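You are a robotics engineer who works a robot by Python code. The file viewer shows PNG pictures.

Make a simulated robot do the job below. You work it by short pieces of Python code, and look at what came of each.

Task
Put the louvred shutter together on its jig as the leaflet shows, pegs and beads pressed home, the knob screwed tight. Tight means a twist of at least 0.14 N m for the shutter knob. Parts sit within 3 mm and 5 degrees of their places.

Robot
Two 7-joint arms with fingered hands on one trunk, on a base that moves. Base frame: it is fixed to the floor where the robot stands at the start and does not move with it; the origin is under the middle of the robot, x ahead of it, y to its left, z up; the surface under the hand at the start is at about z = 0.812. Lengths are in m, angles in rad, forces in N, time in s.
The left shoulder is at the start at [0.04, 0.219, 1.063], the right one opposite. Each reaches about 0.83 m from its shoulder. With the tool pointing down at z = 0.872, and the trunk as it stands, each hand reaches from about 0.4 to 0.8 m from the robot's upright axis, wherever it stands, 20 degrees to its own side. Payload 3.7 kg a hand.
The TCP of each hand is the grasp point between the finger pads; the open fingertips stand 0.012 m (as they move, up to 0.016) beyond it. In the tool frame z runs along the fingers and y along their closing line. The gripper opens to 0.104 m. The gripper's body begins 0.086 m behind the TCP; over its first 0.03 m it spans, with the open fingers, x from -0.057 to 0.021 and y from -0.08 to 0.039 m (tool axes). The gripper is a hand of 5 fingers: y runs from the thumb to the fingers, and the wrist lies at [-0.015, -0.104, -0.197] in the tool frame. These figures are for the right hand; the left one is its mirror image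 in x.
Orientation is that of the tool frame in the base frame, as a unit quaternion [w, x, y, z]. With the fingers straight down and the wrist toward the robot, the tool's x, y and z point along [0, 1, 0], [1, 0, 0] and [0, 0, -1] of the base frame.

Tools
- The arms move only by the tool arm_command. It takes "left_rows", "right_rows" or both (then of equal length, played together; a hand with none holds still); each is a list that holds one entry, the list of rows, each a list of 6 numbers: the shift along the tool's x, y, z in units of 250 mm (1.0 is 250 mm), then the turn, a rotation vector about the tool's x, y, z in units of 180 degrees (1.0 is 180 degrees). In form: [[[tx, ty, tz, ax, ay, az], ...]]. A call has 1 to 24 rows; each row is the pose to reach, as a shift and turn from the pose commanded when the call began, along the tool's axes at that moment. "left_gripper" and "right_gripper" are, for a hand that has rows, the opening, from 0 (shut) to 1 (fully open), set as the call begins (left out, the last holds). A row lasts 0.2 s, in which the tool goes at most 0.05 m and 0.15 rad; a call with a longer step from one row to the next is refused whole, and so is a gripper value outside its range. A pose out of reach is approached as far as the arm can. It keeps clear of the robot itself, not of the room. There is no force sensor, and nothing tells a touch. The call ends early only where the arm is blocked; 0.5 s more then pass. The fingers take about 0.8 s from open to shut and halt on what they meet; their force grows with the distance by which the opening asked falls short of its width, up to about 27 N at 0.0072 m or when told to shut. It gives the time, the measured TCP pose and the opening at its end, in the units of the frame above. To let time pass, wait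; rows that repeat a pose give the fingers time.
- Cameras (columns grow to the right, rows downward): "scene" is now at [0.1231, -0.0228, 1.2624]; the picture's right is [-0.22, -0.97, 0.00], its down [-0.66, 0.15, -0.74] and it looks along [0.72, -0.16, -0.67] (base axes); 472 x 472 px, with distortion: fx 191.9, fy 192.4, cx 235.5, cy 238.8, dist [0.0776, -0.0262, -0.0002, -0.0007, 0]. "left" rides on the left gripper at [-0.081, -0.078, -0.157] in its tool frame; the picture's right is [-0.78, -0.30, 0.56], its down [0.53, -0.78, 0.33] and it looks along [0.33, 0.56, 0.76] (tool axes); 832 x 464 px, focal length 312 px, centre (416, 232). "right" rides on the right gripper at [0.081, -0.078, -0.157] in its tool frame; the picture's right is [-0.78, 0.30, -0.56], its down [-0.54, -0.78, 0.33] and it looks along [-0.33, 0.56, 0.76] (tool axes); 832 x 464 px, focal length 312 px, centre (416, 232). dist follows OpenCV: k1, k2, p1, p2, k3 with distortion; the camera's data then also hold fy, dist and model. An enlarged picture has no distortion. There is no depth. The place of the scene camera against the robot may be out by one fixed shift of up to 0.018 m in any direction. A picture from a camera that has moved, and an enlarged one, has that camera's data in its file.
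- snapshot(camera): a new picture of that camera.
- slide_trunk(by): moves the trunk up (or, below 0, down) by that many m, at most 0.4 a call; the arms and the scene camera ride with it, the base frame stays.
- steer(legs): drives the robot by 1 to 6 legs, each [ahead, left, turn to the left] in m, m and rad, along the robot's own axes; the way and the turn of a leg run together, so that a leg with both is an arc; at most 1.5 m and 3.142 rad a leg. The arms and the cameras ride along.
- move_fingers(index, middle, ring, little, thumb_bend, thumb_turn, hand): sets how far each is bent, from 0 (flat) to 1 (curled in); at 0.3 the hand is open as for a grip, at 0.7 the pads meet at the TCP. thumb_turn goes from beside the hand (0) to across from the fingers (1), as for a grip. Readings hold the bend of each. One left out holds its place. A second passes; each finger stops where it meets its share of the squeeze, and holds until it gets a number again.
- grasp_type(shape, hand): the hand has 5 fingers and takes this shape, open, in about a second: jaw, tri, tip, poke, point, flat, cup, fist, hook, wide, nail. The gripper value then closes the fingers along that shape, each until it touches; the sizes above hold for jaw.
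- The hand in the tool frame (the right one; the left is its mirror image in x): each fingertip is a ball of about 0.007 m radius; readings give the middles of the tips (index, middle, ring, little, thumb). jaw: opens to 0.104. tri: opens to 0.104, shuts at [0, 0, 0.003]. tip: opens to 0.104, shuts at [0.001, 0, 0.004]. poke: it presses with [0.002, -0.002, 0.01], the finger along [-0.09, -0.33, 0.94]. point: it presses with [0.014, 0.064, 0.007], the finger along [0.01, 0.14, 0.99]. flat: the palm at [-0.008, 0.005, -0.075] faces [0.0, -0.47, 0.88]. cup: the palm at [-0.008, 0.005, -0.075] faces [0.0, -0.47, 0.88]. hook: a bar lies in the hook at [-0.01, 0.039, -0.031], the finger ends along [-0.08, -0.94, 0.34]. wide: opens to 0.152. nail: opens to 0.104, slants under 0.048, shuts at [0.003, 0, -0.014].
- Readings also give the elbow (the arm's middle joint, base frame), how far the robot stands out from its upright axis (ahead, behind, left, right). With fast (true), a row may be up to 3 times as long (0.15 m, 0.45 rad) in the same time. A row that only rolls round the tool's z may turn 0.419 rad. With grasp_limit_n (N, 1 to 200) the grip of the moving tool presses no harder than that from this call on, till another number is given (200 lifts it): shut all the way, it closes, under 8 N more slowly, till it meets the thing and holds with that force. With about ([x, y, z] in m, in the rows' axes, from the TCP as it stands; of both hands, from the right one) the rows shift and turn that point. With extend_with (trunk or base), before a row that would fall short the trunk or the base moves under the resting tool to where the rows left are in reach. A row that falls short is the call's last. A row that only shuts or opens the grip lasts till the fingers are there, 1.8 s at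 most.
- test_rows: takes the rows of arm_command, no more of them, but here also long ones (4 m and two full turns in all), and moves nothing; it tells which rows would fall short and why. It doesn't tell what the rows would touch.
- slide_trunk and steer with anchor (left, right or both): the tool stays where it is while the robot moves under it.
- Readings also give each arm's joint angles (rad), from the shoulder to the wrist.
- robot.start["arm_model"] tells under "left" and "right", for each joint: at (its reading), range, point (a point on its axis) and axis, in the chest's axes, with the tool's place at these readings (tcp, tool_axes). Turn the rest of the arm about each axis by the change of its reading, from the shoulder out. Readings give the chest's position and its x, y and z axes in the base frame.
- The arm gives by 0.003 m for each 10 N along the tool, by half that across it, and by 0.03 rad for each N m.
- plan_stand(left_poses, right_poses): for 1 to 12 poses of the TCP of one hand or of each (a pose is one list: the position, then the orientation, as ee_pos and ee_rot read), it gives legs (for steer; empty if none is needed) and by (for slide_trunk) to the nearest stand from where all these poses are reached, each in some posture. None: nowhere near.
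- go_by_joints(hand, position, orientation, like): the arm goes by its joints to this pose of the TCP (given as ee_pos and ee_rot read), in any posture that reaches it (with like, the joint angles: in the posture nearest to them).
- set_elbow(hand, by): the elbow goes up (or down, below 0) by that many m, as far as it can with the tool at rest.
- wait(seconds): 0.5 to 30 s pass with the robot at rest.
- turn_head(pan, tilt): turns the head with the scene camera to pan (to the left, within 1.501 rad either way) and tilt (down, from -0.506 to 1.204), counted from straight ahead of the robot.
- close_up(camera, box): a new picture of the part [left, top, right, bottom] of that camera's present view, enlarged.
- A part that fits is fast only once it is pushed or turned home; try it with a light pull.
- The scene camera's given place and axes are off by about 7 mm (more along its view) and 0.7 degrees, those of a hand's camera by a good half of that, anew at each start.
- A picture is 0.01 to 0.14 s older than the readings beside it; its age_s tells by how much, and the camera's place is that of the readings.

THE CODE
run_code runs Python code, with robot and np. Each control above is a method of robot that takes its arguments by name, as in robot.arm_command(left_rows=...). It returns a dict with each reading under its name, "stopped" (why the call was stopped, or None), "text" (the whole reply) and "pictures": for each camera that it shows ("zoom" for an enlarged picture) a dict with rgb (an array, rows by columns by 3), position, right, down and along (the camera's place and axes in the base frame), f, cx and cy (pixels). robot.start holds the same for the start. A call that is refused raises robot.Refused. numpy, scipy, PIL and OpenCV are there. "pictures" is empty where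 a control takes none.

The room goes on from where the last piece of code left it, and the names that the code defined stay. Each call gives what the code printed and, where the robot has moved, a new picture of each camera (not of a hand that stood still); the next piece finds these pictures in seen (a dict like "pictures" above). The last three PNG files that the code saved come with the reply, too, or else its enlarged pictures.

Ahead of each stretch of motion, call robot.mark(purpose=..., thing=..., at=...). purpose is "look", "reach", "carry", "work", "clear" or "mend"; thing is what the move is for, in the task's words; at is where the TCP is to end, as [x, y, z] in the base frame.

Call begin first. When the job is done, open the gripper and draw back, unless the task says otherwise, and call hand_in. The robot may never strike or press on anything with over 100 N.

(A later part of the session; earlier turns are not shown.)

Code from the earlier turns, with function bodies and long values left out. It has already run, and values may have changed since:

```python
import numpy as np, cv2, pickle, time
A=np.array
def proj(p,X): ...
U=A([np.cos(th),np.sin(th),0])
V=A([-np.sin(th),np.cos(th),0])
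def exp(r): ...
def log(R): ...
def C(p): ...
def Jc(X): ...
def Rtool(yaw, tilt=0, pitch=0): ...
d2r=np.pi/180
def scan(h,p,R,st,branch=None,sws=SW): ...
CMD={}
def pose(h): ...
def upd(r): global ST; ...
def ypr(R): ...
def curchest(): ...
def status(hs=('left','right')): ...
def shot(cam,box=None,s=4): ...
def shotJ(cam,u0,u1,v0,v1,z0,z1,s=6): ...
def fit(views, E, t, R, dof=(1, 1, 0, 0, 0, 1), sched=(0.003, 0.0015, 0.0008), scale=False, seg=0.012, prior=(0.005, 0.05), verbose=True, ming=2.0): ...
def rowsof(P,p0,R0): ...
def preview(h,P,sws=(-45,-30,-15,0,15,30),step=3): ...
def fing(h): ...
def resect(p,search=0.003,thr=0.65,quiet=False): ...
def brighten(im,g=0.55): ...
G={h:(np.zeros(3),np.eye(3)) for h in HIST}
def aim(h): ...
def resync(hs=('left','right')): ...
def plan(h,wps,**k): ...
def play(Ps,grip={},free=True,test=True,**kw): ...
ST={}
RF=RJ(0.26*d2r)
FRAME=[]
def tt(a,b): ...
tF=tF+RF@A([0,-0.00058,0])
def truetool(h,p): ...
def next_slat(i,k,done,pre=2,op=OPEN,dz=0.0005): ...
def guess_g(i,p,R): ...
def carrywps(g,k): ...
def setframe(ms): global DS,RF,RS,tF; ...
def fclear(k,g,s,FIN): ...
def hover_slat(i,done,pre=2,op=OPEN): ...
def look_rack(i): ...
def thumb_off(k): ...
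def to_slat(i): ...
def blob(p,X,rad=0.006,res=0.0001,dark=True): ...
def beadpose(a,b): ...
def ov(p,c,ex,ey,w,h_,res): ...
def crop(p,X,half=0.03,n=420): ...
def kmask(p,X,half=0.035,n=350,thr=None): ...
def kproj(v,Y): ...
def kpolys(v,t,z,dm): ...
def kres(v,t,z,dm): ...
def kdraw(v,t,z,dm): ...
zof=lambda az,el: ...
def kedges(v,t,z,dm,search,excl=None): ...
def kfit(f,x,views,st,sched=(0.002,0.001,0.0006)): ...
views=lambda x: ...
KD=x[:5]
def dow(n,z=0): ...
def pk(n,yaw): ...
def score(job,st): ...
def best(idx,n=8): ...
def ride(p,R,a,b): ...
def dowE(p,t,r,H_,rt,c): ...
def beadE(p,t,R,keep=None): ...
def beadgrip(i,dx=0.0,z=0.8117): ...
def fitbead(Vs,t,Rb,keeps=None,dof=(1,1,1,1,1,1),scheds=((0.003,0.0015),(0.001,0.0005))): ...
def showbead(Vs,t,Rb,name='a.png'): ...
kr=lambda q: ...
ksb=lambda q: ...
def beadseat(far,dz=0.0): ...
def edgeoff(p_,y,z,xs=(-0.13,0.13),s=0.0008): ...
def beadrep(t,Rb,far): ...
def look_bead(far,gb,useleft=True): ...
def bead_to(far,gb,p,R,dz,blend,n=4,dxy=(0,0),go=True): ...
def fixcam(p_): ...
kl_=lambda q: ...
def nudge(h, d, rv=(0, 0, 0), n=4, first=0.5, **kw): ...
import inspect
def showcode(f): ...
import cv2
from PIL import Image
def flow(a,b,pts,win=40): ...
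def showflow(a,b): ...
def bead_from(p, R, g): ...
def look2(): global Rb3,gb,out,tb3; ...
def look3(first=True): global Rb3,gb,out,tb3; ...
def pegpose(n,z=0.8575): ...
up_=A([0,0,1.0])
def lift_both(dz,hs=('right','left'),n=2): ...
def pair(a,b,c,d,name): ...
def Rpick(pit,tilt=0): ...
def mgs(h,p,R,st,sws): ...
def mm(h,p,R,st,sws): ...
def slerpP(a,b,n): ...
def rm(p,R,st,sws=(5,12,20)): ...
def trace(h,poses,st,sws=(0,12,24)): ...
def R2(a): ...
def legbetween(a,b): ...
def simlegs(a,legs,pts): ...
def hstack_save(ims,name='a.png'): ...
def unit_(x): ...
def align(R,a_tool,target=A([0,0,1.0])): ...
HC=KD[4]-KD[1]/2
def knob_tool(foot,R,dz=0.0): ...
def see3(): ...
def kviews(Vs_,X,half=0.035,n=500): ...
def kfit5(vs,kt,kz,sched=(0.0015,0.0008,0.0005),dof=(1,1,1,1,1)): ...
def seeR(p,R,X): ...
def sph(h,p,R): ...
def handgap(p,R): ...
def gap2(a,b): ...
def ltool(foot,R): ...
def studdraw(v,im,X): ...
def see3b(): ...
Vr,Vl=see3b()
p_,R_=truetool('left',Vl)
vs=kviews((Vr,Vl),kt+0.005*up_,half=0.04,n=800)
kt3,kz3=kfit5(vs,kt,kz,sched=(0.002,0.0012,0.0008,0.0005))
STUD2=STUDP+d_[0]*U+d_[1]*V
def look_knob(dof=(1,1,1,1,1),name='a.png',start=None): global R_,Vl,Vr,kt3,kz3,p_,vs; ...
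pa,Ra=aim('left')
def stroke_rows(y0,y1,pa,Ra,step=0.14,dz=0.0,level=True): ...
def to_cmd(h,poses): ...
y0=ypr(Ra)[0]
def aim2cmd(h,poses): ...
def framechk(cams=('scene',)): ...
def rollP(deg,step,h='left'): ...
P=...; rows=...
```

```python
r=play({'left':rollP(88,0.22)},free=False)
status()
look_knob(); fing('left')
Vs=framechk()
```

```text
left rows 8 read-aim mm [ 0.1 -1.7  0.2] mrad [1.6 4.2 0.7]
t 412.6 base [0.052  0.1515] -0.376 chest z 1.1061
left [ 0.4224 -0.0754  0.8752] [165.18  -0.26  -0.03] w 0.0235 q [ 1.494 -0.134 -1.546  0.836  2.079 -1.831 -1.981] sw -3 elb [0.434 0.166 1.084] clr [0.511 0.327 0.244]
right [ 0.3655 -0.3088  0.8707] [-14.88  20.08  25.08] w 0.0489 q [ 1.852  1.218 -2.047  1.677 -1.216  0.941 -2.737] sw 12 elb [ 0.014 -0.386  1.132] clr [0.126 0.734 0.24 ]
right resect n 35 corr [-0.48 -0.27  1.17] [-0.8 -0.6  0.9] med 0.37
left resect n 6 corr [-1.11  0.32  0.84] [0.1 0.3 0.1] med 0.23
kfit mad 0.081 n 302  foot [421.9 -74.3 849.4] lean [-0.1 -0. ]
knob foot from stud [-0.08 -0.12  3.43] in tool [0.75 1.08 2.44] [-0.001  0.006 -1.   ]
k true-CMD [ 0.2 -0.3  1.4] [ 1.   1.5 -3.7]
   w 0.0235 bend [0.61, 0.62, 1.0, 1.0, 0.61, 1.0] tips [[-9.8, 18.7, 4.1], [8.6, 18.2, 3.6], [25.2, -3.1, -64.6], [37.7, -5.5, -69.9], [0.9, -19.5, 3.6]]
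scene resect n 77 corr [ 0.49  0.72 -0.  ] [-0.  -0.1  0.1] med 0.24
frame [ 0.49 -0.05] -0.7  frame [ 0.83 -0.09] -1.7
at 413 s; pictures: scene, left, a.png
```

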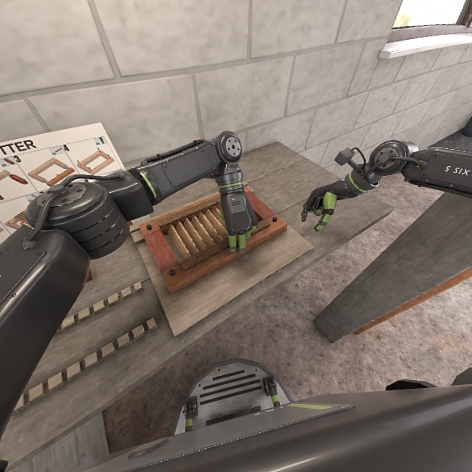

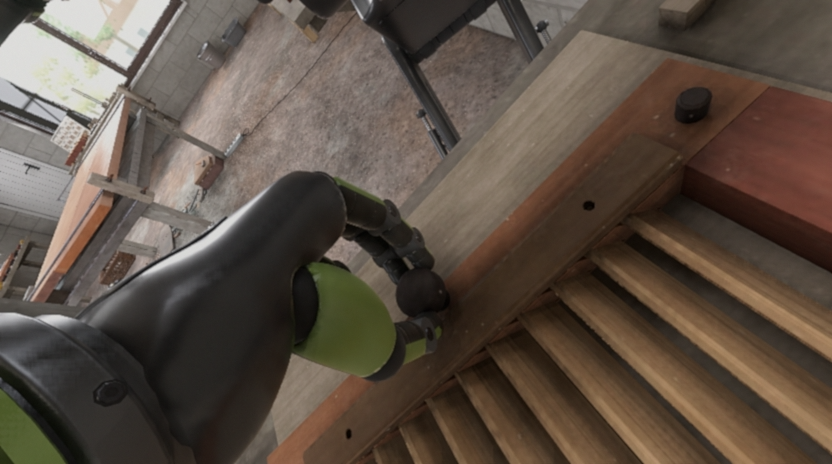

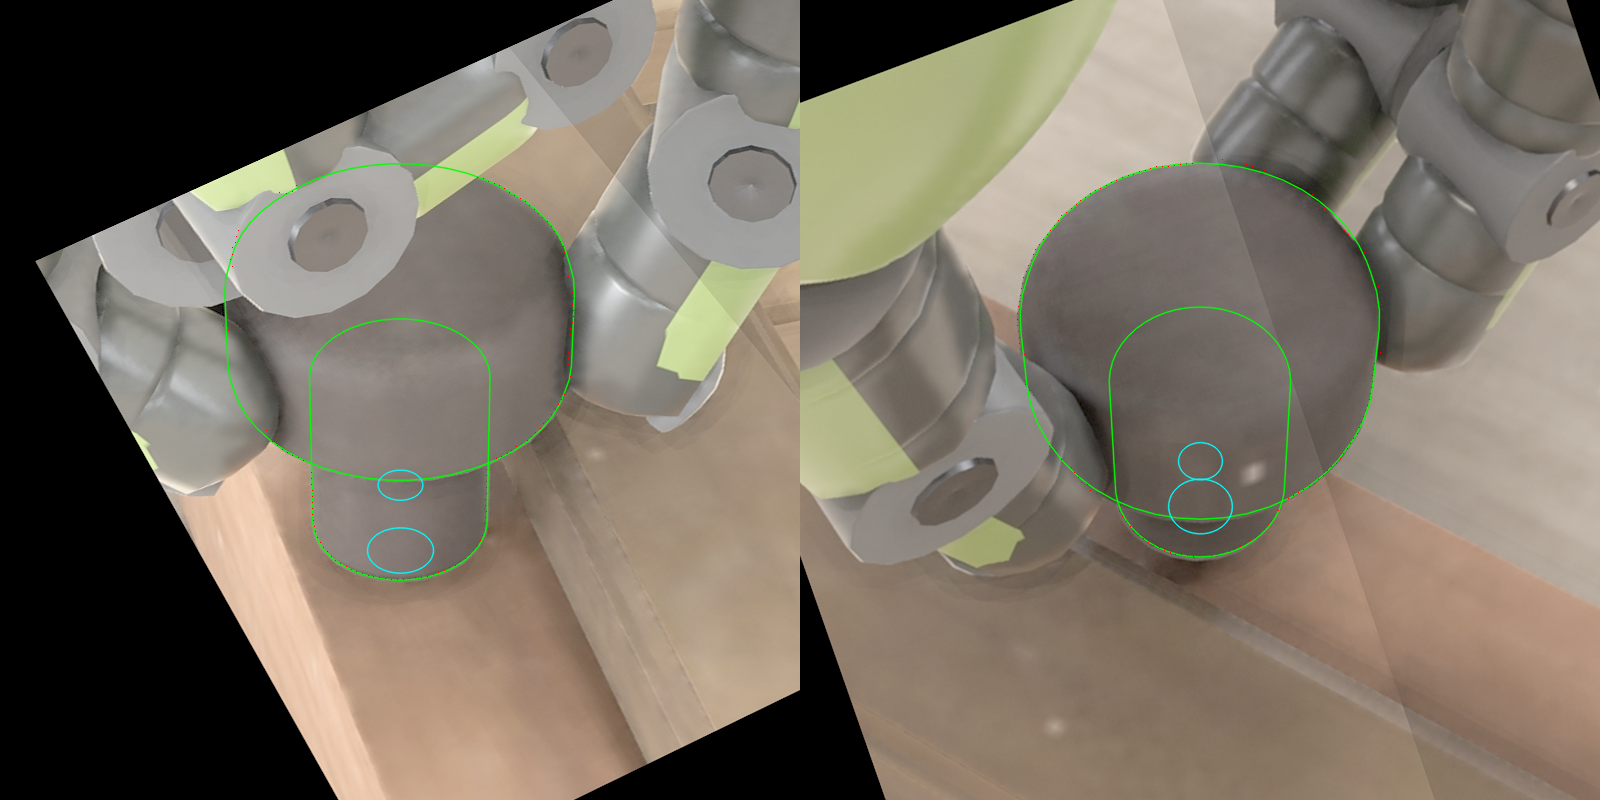

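```python
def backP(deg,dz=0.0,dxy=np.zeros(3),step=0.33):
    pc,Rc=CMD['left']; a=deg*d2r
    n=int(np.ceil((a-0.12)/step+0.5))
    fr=np.r_[np.ones(n-1),0.5]; ang=0.12+(a-0.12)*np.cumsum(fr)/fr.sum()
    q=pc+dz*up_+dxy
    return [(pc,Rc),(q,Rc@exp(A([0,0,-0.12])))]+[(q,Rc@exp(A([0,0,-x]))) for x in ang]
P=backP(195,dz=0.0015); print(len(P))
r=play({'left':P},grip={'left':0.047/0.104},free=False)
status()
look_knob(start=(STUD2+0.0034*up_,up_)); fing('left')
```

```text
13
left hand would fall short: row 12, 13 (row 12: joint 6, 7 at its end (1 is at the shoulder); short by 0.003 m and 1.902 rad; another posture of the arm reaches the last pose; with extend_with the robot looks for a place from which the rows are in reach)
left fingertips at the last pose, as now bent (base frame): [[0.418, -0.163, 0.872], [0.421, -0.145, 0.872], [0.402, -0.125, 0.941], [0.403, -0.113, 0.946], [0.383, -0.146, 0.873]]
Traceback (most recent call last):
  File "code251", line 8, in <module>
    r=play({'left':P},grip={'left':0.047/0.104},free=False)
RuntimeError: not in reach
at 413 s; pictures: scene
```

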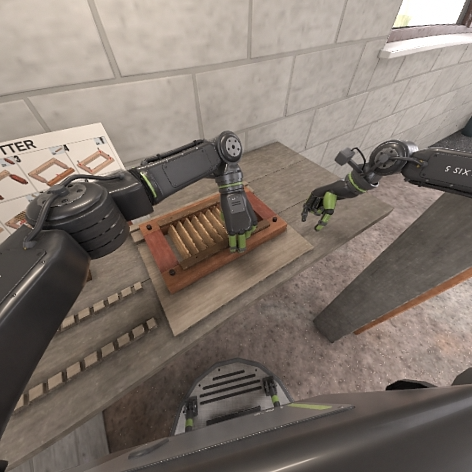

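```python
def rows_roll(angs,shift=np.zeros(3),first_still=True):
    pc,Rc=CMD['left']; s=(Rc.T@shift/0.25).tolist()
    rows=[[0.0]*6] if first_still else []
    rows+=[[float(s[0]),float(s[1]),float(s[2]),0.0,0.0,float(a/np.pi)] for a in angs]
    return rows
def do_roll(angs,shift=np.zeros(3),g=None,first_still=True,go=True,**kw):
    rows=rows_roll(angs,shift,first_still)
    t=robot.test_rows(left_rows=[rows])['text']
    if 'every row is in reach' not in t:
        print(t); raise RuntimeError('not in reach')
    if not go: print(t[:200]); return
    if g is not None: kw['left_gripper']=float(g/0.104)
    r=robot.arm_command(left_rows=[rows],**kw); upd(r)
    pc,Rc=CMD['left']
    if r.get('stopped'):
        print('STOPPED',r['stopped'],r['text'][:600]); resync(('left',)); return r
    CMD['left']=(pc+shift,Rc@exp(A([0,0,angs[-1]])))
    p,R=pose('left'); pa,Ra=aim('left')
    print('rows',len(rows),'read-aim',np.round([(p-pa)@U*1000,(p-pa)@V*1000,(p-pa)[2]*1000],1),'mrad',np.round(log(R@Ra.T)*1000,1),'yaw',np.round(ypr(R),1))
    return r
def back_angs(deg,step=0.33):
    a=deg*d2r; n=int(np.ceil((a-0.12)/step+0.5))
    fr=np.r_[np.ones(n-1),0.5]
    return (-np.r_[0.12,0.12+(a-0.12)*np.cumsum(fr)/fr.sum()]).tolist()
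def fwd_angs(deg,step=0.24):
    a=deg*d2r; n=max(2,int(np.ceil(a/step+1.0)))
    fr=np.r_[0.5,np.ones(n-2),0.5]
    return (a*np.cumsum(fr)/fr.sum()).tolist()
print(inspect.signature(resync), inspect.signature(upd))
do_roll(back_angs(195),0.0015*up_,go=False)
```

```text
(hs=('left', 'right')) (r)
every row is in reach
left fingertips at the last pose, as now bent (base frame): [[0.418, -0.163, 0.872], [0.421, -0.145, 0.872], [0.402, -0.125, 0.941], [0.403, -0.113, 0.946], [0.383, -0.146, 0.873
at 413 s; pictures: scene
```

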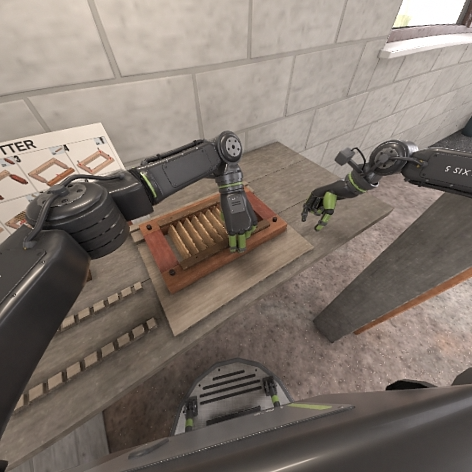

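```python
r=do_roll(back_angs(195),0.0015*up_,g=0.047)
status()
look_knob(start=(STUD2+0.0034*up_,up_)); fing('left')
```

```text
rows 13 read-aim [-0.1  0.9  1.5] mrad [ 2.8 -0.3 -1.6] yaw [0.  0.  0.2]
t 416.5 base [0.052  0.1515] -0.376 chest z 1.1087
left [ 0.4222 -0.0728  0.878 ] [0.05 0.01 0.16] w 0.0467 q [ 1.595 -0.019 -1.703  1.738  1.026 -1.784  2.115] sw 6 elb [0.453 0.196 1.115] clr [0.47  0.328 0.245]
right [ 0.3645 -0.3088  0.8709] [-14.88  20.08  25.08] w 0.0489 q [ 1.841  1.218 -2.042  1.676 -1.218  0.937 -2.738] sw 12 elb [ 0.014 -0.387  1.133] clr [0.125 0.735 0.239]
right resect n 29 corr [-0.25 -0.54  1.  ] [ 0.1 -1.8 -0.9] med 0.28
left resect n 24 corr [-0.59  0.07 -0.18] [-0.5  0.1 -0.9] med 0.20
kfit mad 0.043 n 391  foot [421.9 -74.2 849.4] lean [-0.3 -0.3]
knob foot from stud [-0.04  0.03  3.39] in tool [ 0.07 -0.34  3.16] [-0.004 -0.004 -1.   ]
k true-CMD [-0.8 -0.8  0.5] [-0.4 -4.5 -5.1]
   w 0.0467 bend [0.52, 0.52, 0.95, 0.96, 0.51, 1.0] tips [[-9.8, 30.9, 4.3], [8.5, 30.8, 4.3], [24.8, -7.1, -54.5], [36.8, -8.4, -63.0], [-0.1, -31.3, 3.7]]
at 416 s; pictures: scene, left, a.png
```

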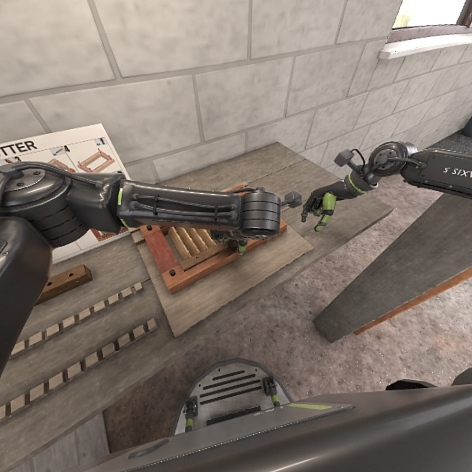

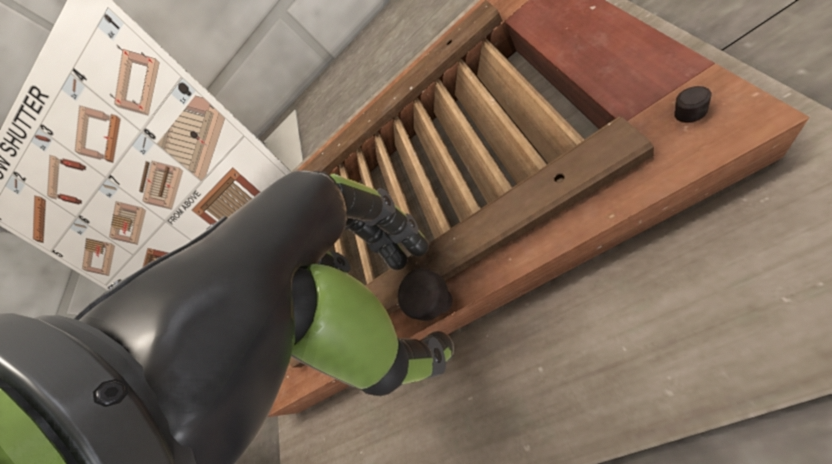

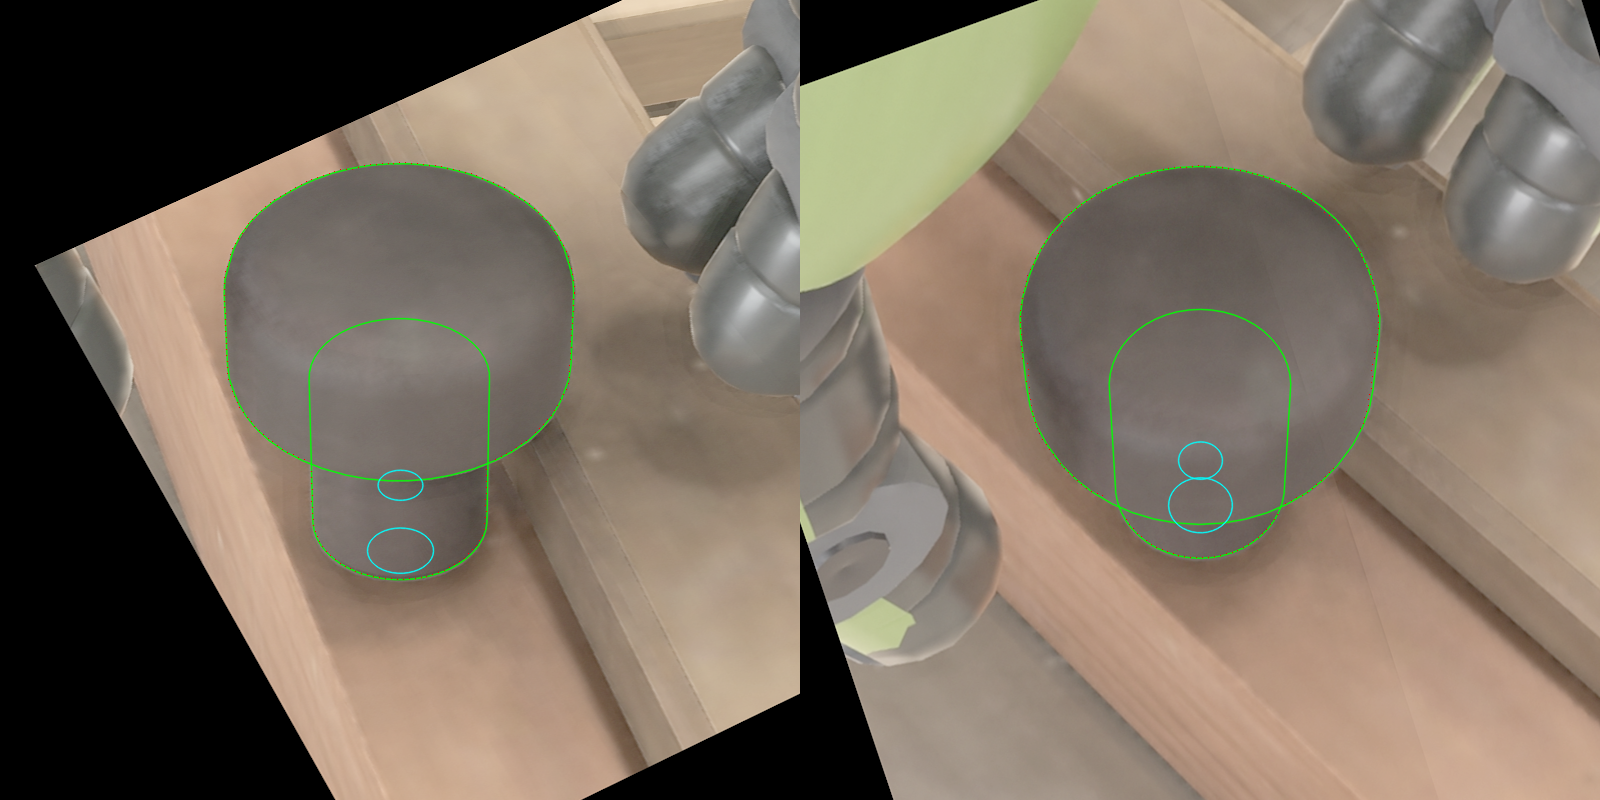

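```python
def rimstrip(Vv,foot,res=0.5):
    c=C(Vv); az=np.arange(0,360,res)*d2r; zz=np.linspace(0.0300,0.0195,44)
    X=foot+zz[:,None,None]*up_+KD[0]*(np.cos(az)[None,:,None]*U+np.sin(az)[None,:,None]*V)
    uv=proj(c,X.reshape(-1,3)).reshape(len(zz),len(az),-1)[...,:2].astype(np.float32)
    im=cv2.remap(Vv['rgb'].astype(np.uint8),uv[...,0],uv[...,1],cv2.INTER_LINEAR)
    d=c['position']-foot; ca=np.arctan2(d@V,d@U)
    im[:,np.cos(az-ca)<0.15]=0
    return im,np.degrees(ca)%360
def speck(Vv,foot):
    im,ca=rimstrip(Vv,foot); g=cv2.cvtColor(im,cv2.COLOR_RGB2GRAY).astype(np.float32)
    ok=cv2.erode((g>0).astype(np.uint8),np.ones((1,31),np.uint8))>0
    bg=cv2.medianBlur(g.astype(np.uint8),31).astype(np.float32)
    s=cv2.GaussianBlur(g-bg,(0,0),2.0)*ok*(bg<75)
    s[:8]=0; s[-10:]=0
    i,j=np.unravel_index(np.argmax(s),s.shape)
    return j*0.5,float(s[i,j]),i,im
def knob_state(foot_z,name='a.png'):
    look_knob(start=(STUD2+foot_z*up_,up_),name=name)
    ims=[]
    for n,v in (('R',Vr),('L',Vl)):
        a,s,i,im=speck(v,A([STUD2[0],STUD2[1],kt3[2]])); print(n,'speck az %.1f strength %.0f row %d'%(a,s,i),end='  '); ims.append(im)
    print()
    Image.fromarray(brighten(np.vstack(ims),0.5).astype(np.uint8)).resize((1440,176)).save('b.png')
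    return (kt3-STUD2)[2]
r=do_roll(fwd_angs(195),g=0.014,grasp_limit_n=10)
fz=knob_state(0.0029); fing('left')
Vs=framechk()
```

```text
rows 17 read-aim [-0.2  0.7  1.7] mrad [-1.5  6.1  2.4] yaw [165.3  -0.3   0.2]
right resect n 36 corr [-1.38 -0.37  1.02] [ 0.7 -0.1 -0.3] med 0.38
left resect n 6 corr [-0.3  -0.52  0.46] [0.5 0.2 1. ] med 0.39
kfit mad 0.073 n 279  foot [421.5 -73.2 848.8] lean [-0.  0.]
knob foot from stud [-0.44  0.99  2.82] in tool [-0.06  0.29  3.81] [ 0.003  0.008 -1.   ]
k true-CMD [-1.1  0.2  0.6] [-3.6  5.  -0. ]
R speck az 191.0 strength 27 row 8  L speck az 349.0 strength 11 row 8  
   w 0.0216 bend [0.62, 0.63, 1.0, 1.0, 0.61, 1.0] tips [[-8.8, 17.1, 3.9], [8.8, 17.1, 4.1], [24.8, -3.1, -66.5], [36.9, -5.6, -71.0], [0.1, -18.8, 3.2]]
scene resect n 77 corr [ 0.45  0.57 -0.04] [ 0.2 -0.1  0.1] med 0.26
frame [ 0.24 -0.05] -2.0  frame [0.62 0.73] -3.9
at 421 s; pictures: scene, left, a.png, b.png
```

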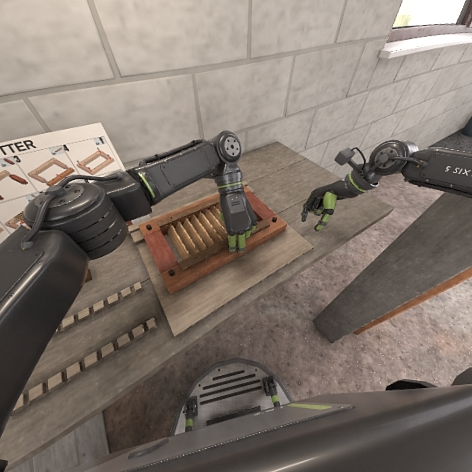

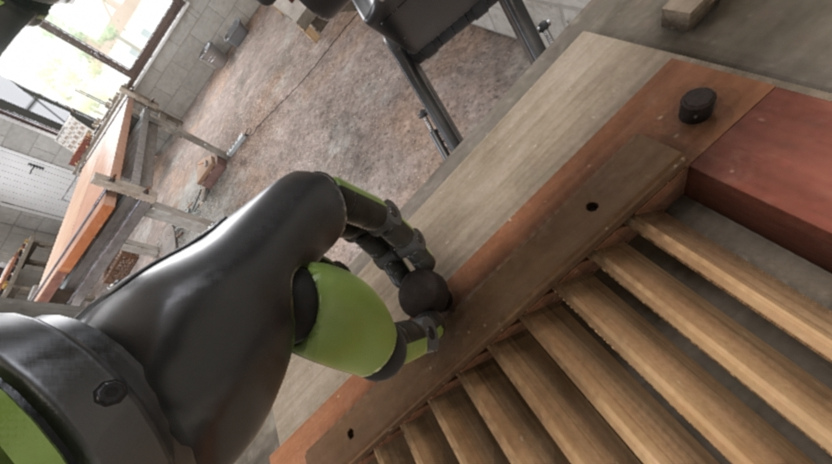

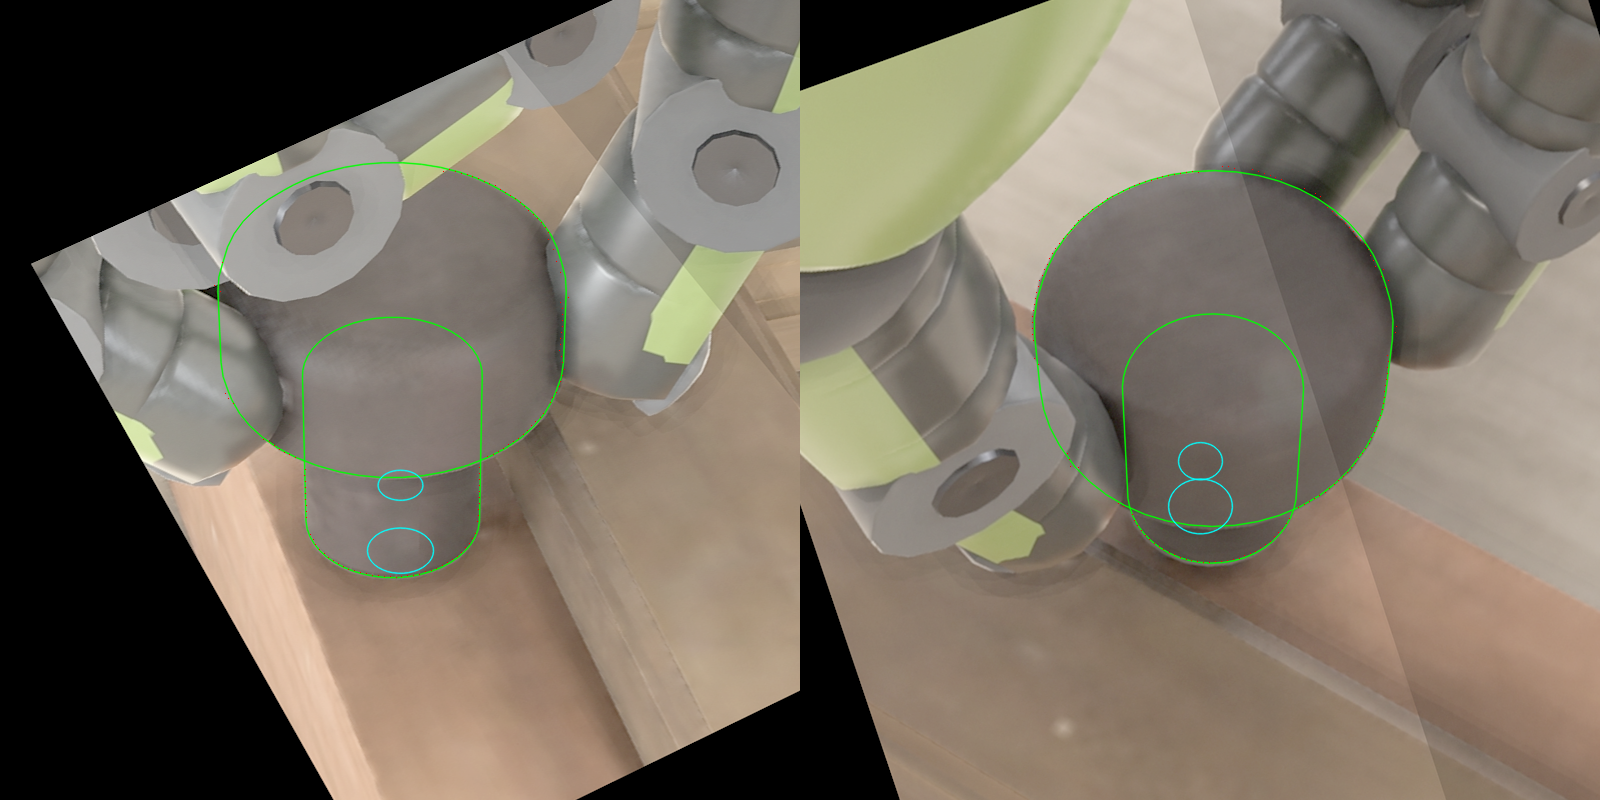

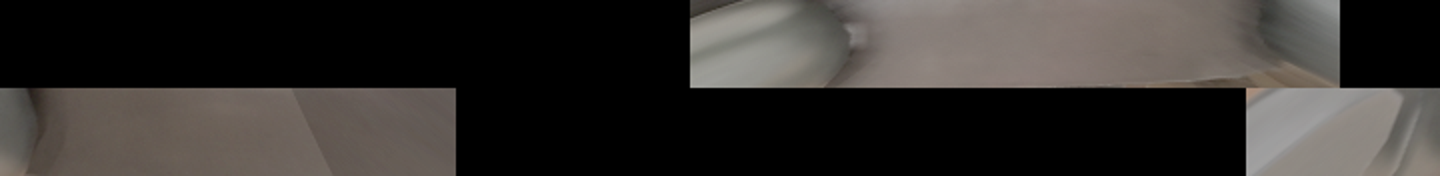

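```python
def framechk2():
    a=shot('right',(0,0,480,300),4)
    t_,Rf_=fit([a],FRAME,tF,RF,dof=(1,1,0,0,0,1),sched=(0.003,0.0015,0.0006),verbose=False)[:2]
    print('frame',np.round(RF.T@(t_-tF)*1000,2)[:2],np.round(log(Rf_@RF.T)*1000,1)[2])
def cycle(fz,deg=195,dz=-0.00055,lim=10,step=0.22,dxy=np.zeros(3)):
    do_roll(back_angs(195),dz*up_+dxy,g=0.047)
    do_roll(fwd_angs(deg,step),g=0.014,grasp_limit_n=lim)
    z=knob_state(max(fz-0.00054,0)); framechk2()
    return z
def knob_state(foot_z,name='a.png'):
    global last_foot
    look_knob(start=(A([last_foot[0],last_foot[1],0.846+foot_z]),up_),name=name)
    last_foot=kt3.copy(); ims=[]
    for n,v in (('R',Vr),('L',Vl)):
        a,s,i,im=speck(v,kt3); print(n,'speck az %.1f strength %.0f row %d'%(a,s,i),end='  '); ims.append(im)
    print()
    Image.fromarray(brighten(np.vstack(ims),0.5).astype(np.uint8)).resize((1440,176)).save('b.png')
    return (kt3-STUD2)[2]
last_foot=kt3.copy()
fz=cycle(fz,dz=-0.0008)
fz=cycle(fz)
status()
```

```text
rows 13 read-aim [0.1 0.1 0.6] mrad [-1.   4.4  1.2] yaw [ 0.2  0.2 -0.1]
rows 18 read-aim [-0.4  0.   1.6] mrad [-0.3 11.7  0.7] yaw [165.2  -0.6   0.3]
right resect n 35 corr [-1.37 -0.37  1.07] [ 0.8 -0.1 -0.2] med 0.35
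left resect n 7 corr [-0.66 -0.14  0.67] [0.1 0.3 0.7] med 0.33
kfit mad 0.050 n 291  foot [421.7 -73.5 848.3] lean [0.2 0. ]
knob foot from stud [-0.26  0.74  2.3 ] in tool [ 1.2  -0.22  3.45] [ 0.003  0.009 -1.   ]
k true-CMD [-1.   1.3  0.5] [-3.2  8.9 -2.2]
R speck az 189.0 strength 23 row 8  L speck az 22.0 strength 44 row 20  
frame [0.83 0.52] -2.9
rows 13 read-aim [ 0.3 -0.5  1.1] mrad [-2.8  0.3 -4.4] yaw [-0.1 -0.  -0.2]
rows 18 read-aim [ 0.2 -0.1  1.9] mrad [ 2.9  6.6 -2. ] yaw [165.   -0.4   0. ]
right resect n 34 corr [-1.33 -0.38  1.07] [ 0.7  0.  -0.2] med 0.29
left resect n 6 corr [ 1.33  0.31 -0.17] [-0.  -0.3 -0.1] med 0.14
kfit mad 0.057 n 274  foot [421.7 -73.4 847.7] lean [0.2 0. ]
knob foot from stud [-0.3   0.79  1.7 ] in tool [ 0.41 -0.38  3.94] [-0.002  0.007 -1.   ]
k true-CMD [-1.4  0.6  1. ] [ 1.3  7.2 -6.1]
R speck az 187.0 strength 20 row 8  L speck az 346.5 strength 29 row 10  
frame [0.79 0.56] -3.0
t 438.1 base [0.052  0.1516] -0.376 chest z 1.1095
left [ 0.4225 -0.0738  0.8771] [165.02  -0.41   0.01] w 0.0206 q [ 1.494 -0.133 -1.562  0.836  2.093 -1.826 -1.99 ] sw -3 elb [0.434 0.166 1.087] clr [0.511 0.326 0.244]
right [ 0.3637 -0.3089  0.8713] [-14.89  20.14  24.99] w 0.0489 q [ 1.845  1.218 -2.049  1.676 -1.216  0.934 -2.74 ] sw 13 elb [ 0.013 -0.385  1.134] clr [0.126 0.734 0.24 ]
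at 438 s; pictures: scene, a.png, b.png
```

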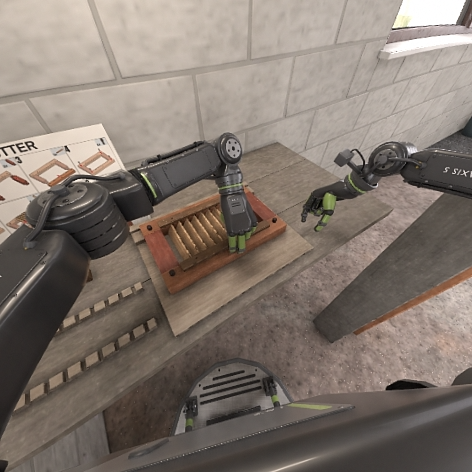

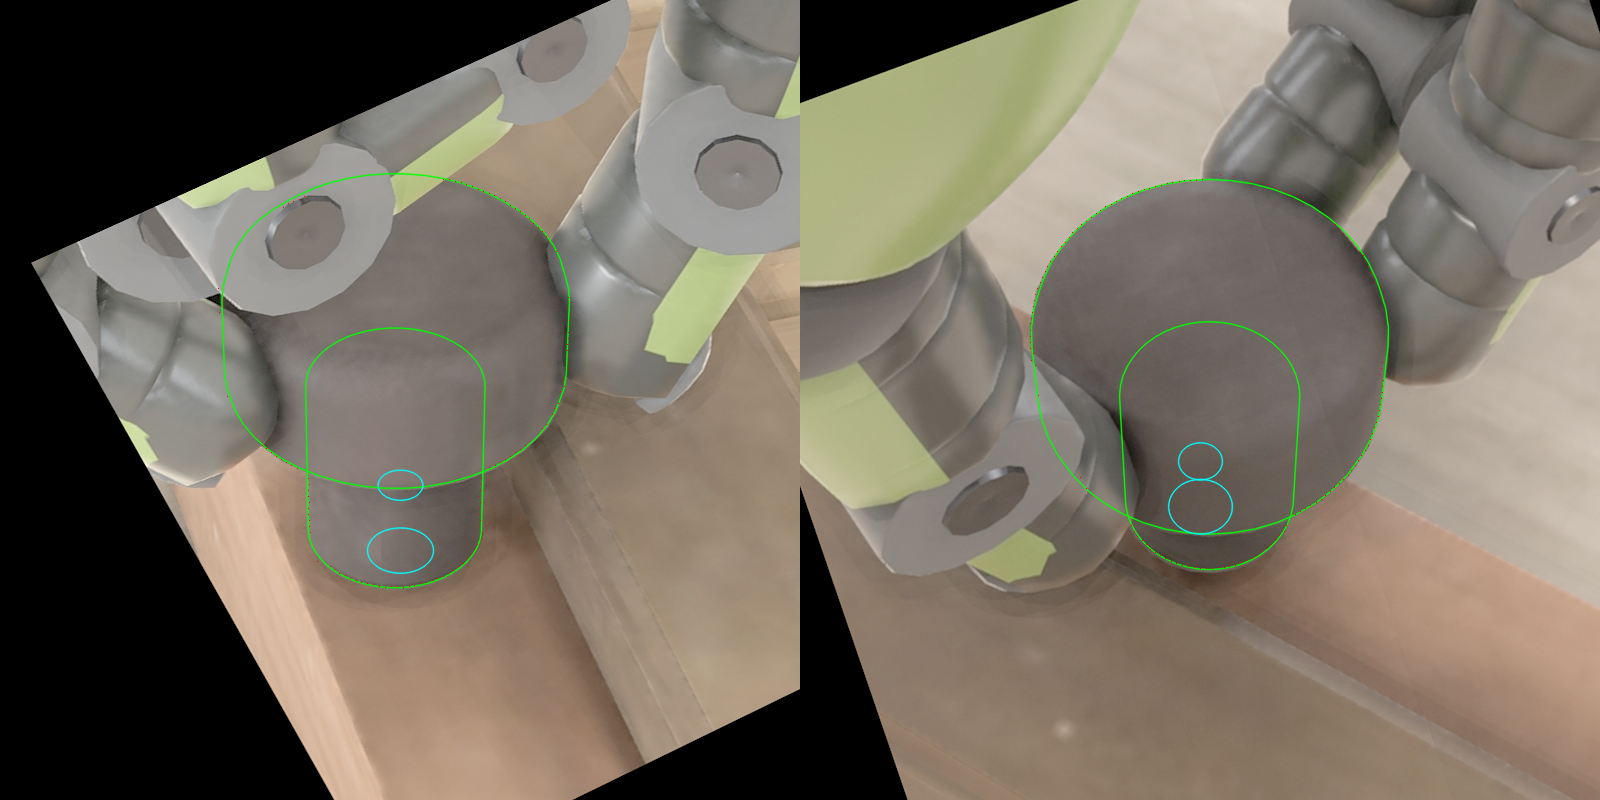

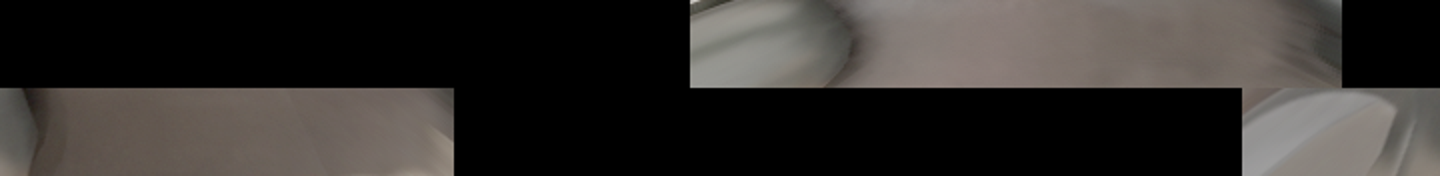

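```python
fz=cycle(fz,dz=-0.0011)
fz=cycle(fz,dz=-0.0006)
status()
```

```text
rows 13 read-aim [ 0.5 -0.2 -0.4] mrad [-2.6  3.1  5.6] yaw [ 0.5  0.1 -0.2]
rows 18 read-aim [ 0.8 -0.3  1.1] mrad [-8.7  6.3  2.4] yaw [165.3  -0.1   0.6]
right resect n 33 corr [-1.33 -0.23  1.14] [ 0.5  0.  -0.1] med 0.30
left resect n 7 corr [-0.73  1.    0.31] [0.6 0.3 1.4] med 0.50
kfit mad 0.065 n 288  foot [421.7 -74.8 847.5] lean [0.1 0.2]
knob foot from stud [-0.21 -0.55  1.5 ] in tool [0.44 0.42 2.76] [ 0.005  0.002 -1.   ]
k true-CMD [-0.6 -0.8  0.7] [-9.1  1.5 -0.8]
R speck az 186.0 strength 22 row 16  L speck az 341.0 strength 28 row 16  
frame [ 0.92 -0.21] -1.7
rows 13 read-aim [ 1.4 -0.4  0. ] mrad [-6.9  2.1 -1.6] yaw [ 0.   0.  -0.4]
rows 18 read-aim [-0.   0.2  0.7] mrad [ 2.3  3.8 -2. ] yaw [165.   -0.3  -0. ]
right resect n 37 corr [-1.42 -0.41  1.13] [ 0.7 -0.4 -0.3] med 0.36
left resect n 6 corr [-0.77 -0.29 -0.8 ] [0.6 0.  0.1] med 0.27
kfit mad 0.119 n 142  foot [421.5 -72.2 847.4] lean [ 0.4 -7.3]
knob foot from stud [-0.48  2.05  1.37] in tool [ 1.82 -1.07  3.08] [ 0.12  -0.035 -0.992]
k true-CMD [-1.8  0.3  1.3] [-0.1  0.6 -6.9]
R speck az 189.5 strength 13 row 20  L speck az 341.5 strength 29 row 11  
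frame [0.37 1.74] -2.6
t 455.6 base [0.052  0.1515] -0.376 chest z 1.1074
left [ 0.4222 -0.0735  0.8742] [165.02  -0.26  -0.03] w 0.0195 q [ 1.503 -0.129 -1.576  0.848  2.105 -1.813 -1.988] sw -2 elb [0.434 0.165 1.087] clr [0.508 0.329 0.244]
right [ 0.3653 -0.3083  0.871 ] [-14.95  20.2   25.15] w 0.0489 q [ 1.85   1.218 -2.046  1.677 -1.216  0.941 -2.737] sw 12 elb [ 0.013 -0.388  1.133] clr [0.124 0.736 0.24 ]
at 456 s; pictures: scene, a.png, b.png
```

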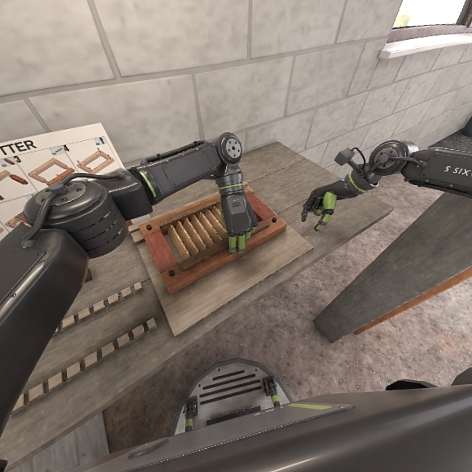

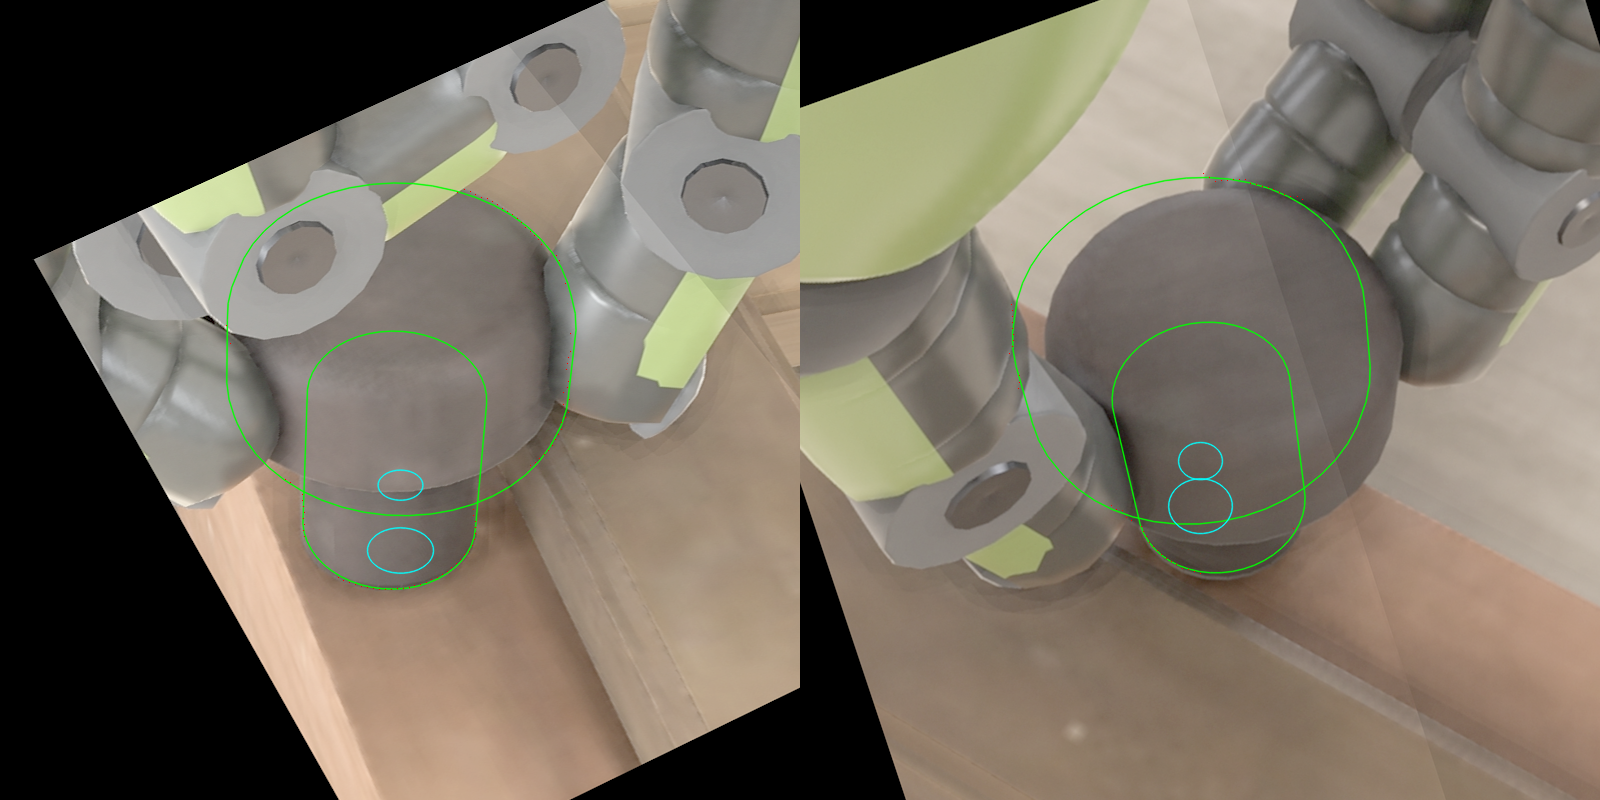

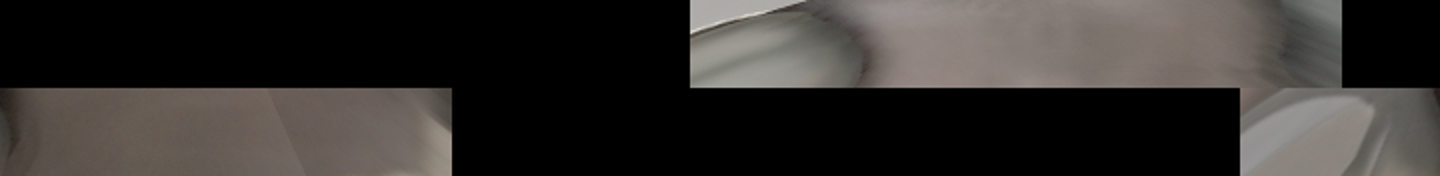

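```python
def frame_now():
    a=shot('right',(0,0,480,300),4)
    t_,Rf_=fit([a],FRAME,tF,RF,dof=(1,1,0,0,0,1),sched=(0.003,0.0015,0.0006),verbose=False)[:2]
    print('frame',np.round(RF.T@(t_-tF)*1000,2)[:2],np.round(log(Rf_@RF.T)*1000,1)[2])
    return t_,Rf_
def stud_of(t_,Rf_): return t_+Rf_@A([-0.1153,0.0,0.0])
def knob_state(foot_z,name='a.png'):
    global last_foot,Vr,Vl,p_,R_,kt3,kz3,vs
    Vr,Vl=see3b()
    t_,Rf_=frame_now(); s=stud_of(t_,Rf_)
    p_,R_=truetool('left',Vl)
    vs=kviews((Vr,Vl),STUD2+0.018*up_,half=0.035,n=800)
    kt3,kz3=kfit5(vs,A([s[0],s[1],0.846+foot_z]),up_,sched=(0.0012,0.0008,0.0005),dof=(1,1,1,0,0))
    print('foot from stud by frame',np.round([(kt3-s)@U*1000,(kt3-s)@V*1000,(kt3[2]-0.846)*1000],2),'in tool',np.round(R_.T@(kt3+HC*kz3-p_)*1000,2))
    hstack_save([kdraw(v,kt3,kz3,KD) for v in vs],name)
    last_foot=kt3.copy(); ims=[]
    for n,v in (('R',Vr),('L',Vl)):
        a,s_,i,im=speck(v,kt3); print(n,'speck az %.1f strength %.0f row %d'%(a,s_,i),end='  '); ims.append(im)
    print()
    Image.fromarray(brighten(np.vstack(ims),0.5).astype(np.uint8)).resize((1440,176)).save('b.png')
    return kt3[2]-0.846
fz=knob_state(0.0007); fing('left')
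```

```text
right resect n 38 corr [-1.38 -0.41  1.17] [ 0.7 -0.  -0.2] med 0.34
left resect n 8 corr [-0.77 -0.28 -0.84] [0.4 0.2 0.1] med 0.28
frame [0.39 1.74] -2.6
kfit mad 0.066 n 264  foot [421.3 -72.3 846.7] lean [0. 0.]
foot from stud by frame [-0.19  0.04  0.66] in tool [-0.93 -0.02  3.56]
R speck az 191.0 strength 13 row 15  L speck az 341.5 strength 28 row 9  
   w 0.0195 bend [0.61, 0.63, 1.0, 1.0, 0.61, 1.0] tips [[-9.2, 16.6, 3.5], [9.0, 15.3, 4.4], [25.2, -5.1, -64.5], [37.0, -5.9, -70.1], [0.6, -19.6, 2.5]]
at 456 s; pictures: a.png, b.png
```

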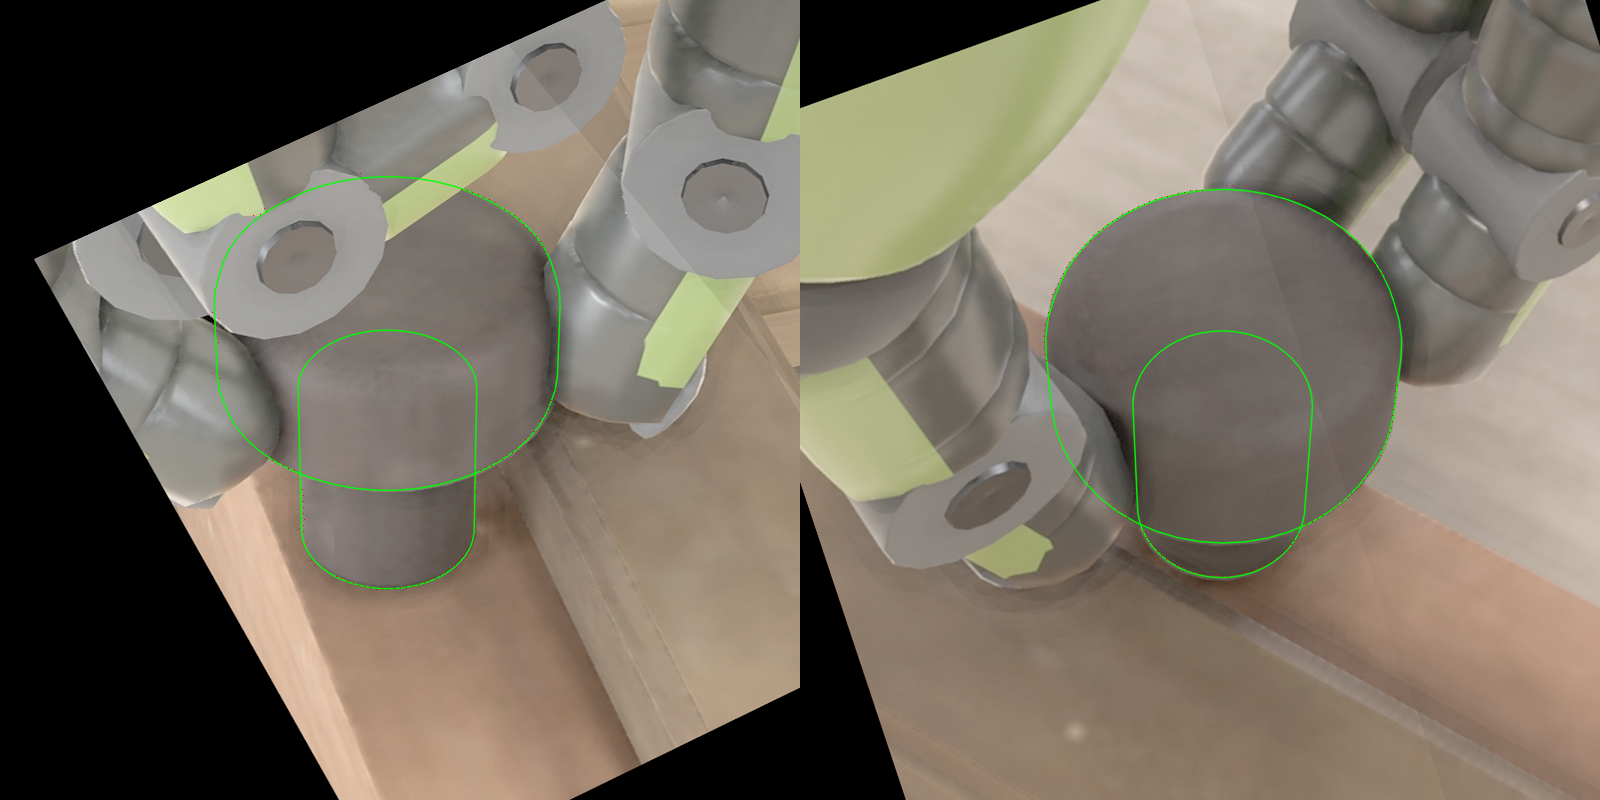

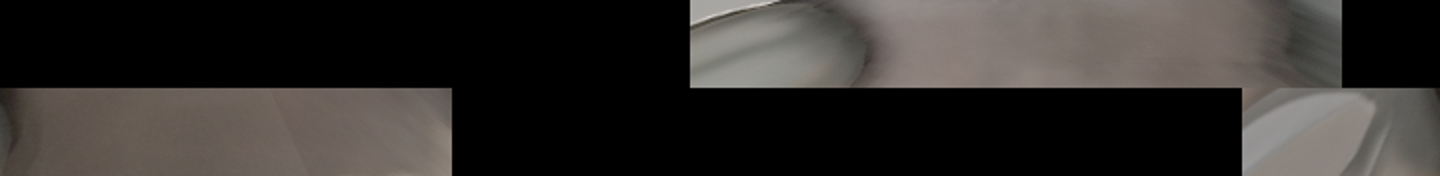

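```python
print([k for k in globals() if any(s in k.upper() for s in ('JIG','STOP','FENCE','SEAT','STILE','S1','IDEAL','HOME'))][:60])
Vs=shotJ('scene',0.55,0.72,-0.34,0.2,0.8,0.87,6); resect(Vs)
print(Jc(tF), np.array(FRAME[0]).shape if isinstance(FRAME,(list,tuple)) else type(FRAME))
Image.fromarray(Vs['rgb'].astype(np.uint8)).save('a.png')
a=shot('right',(300,0,500,120),6)
Image.fromarray(a['rgb'].astype(np.uint8)).save('b.png')
```

```text
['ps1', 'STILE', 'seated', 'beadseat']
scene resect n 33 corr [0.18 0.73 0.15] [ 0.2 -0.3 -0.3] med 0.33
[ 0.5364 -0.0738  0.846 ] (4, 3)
at 456 s; pictures: a.png, b.png
```

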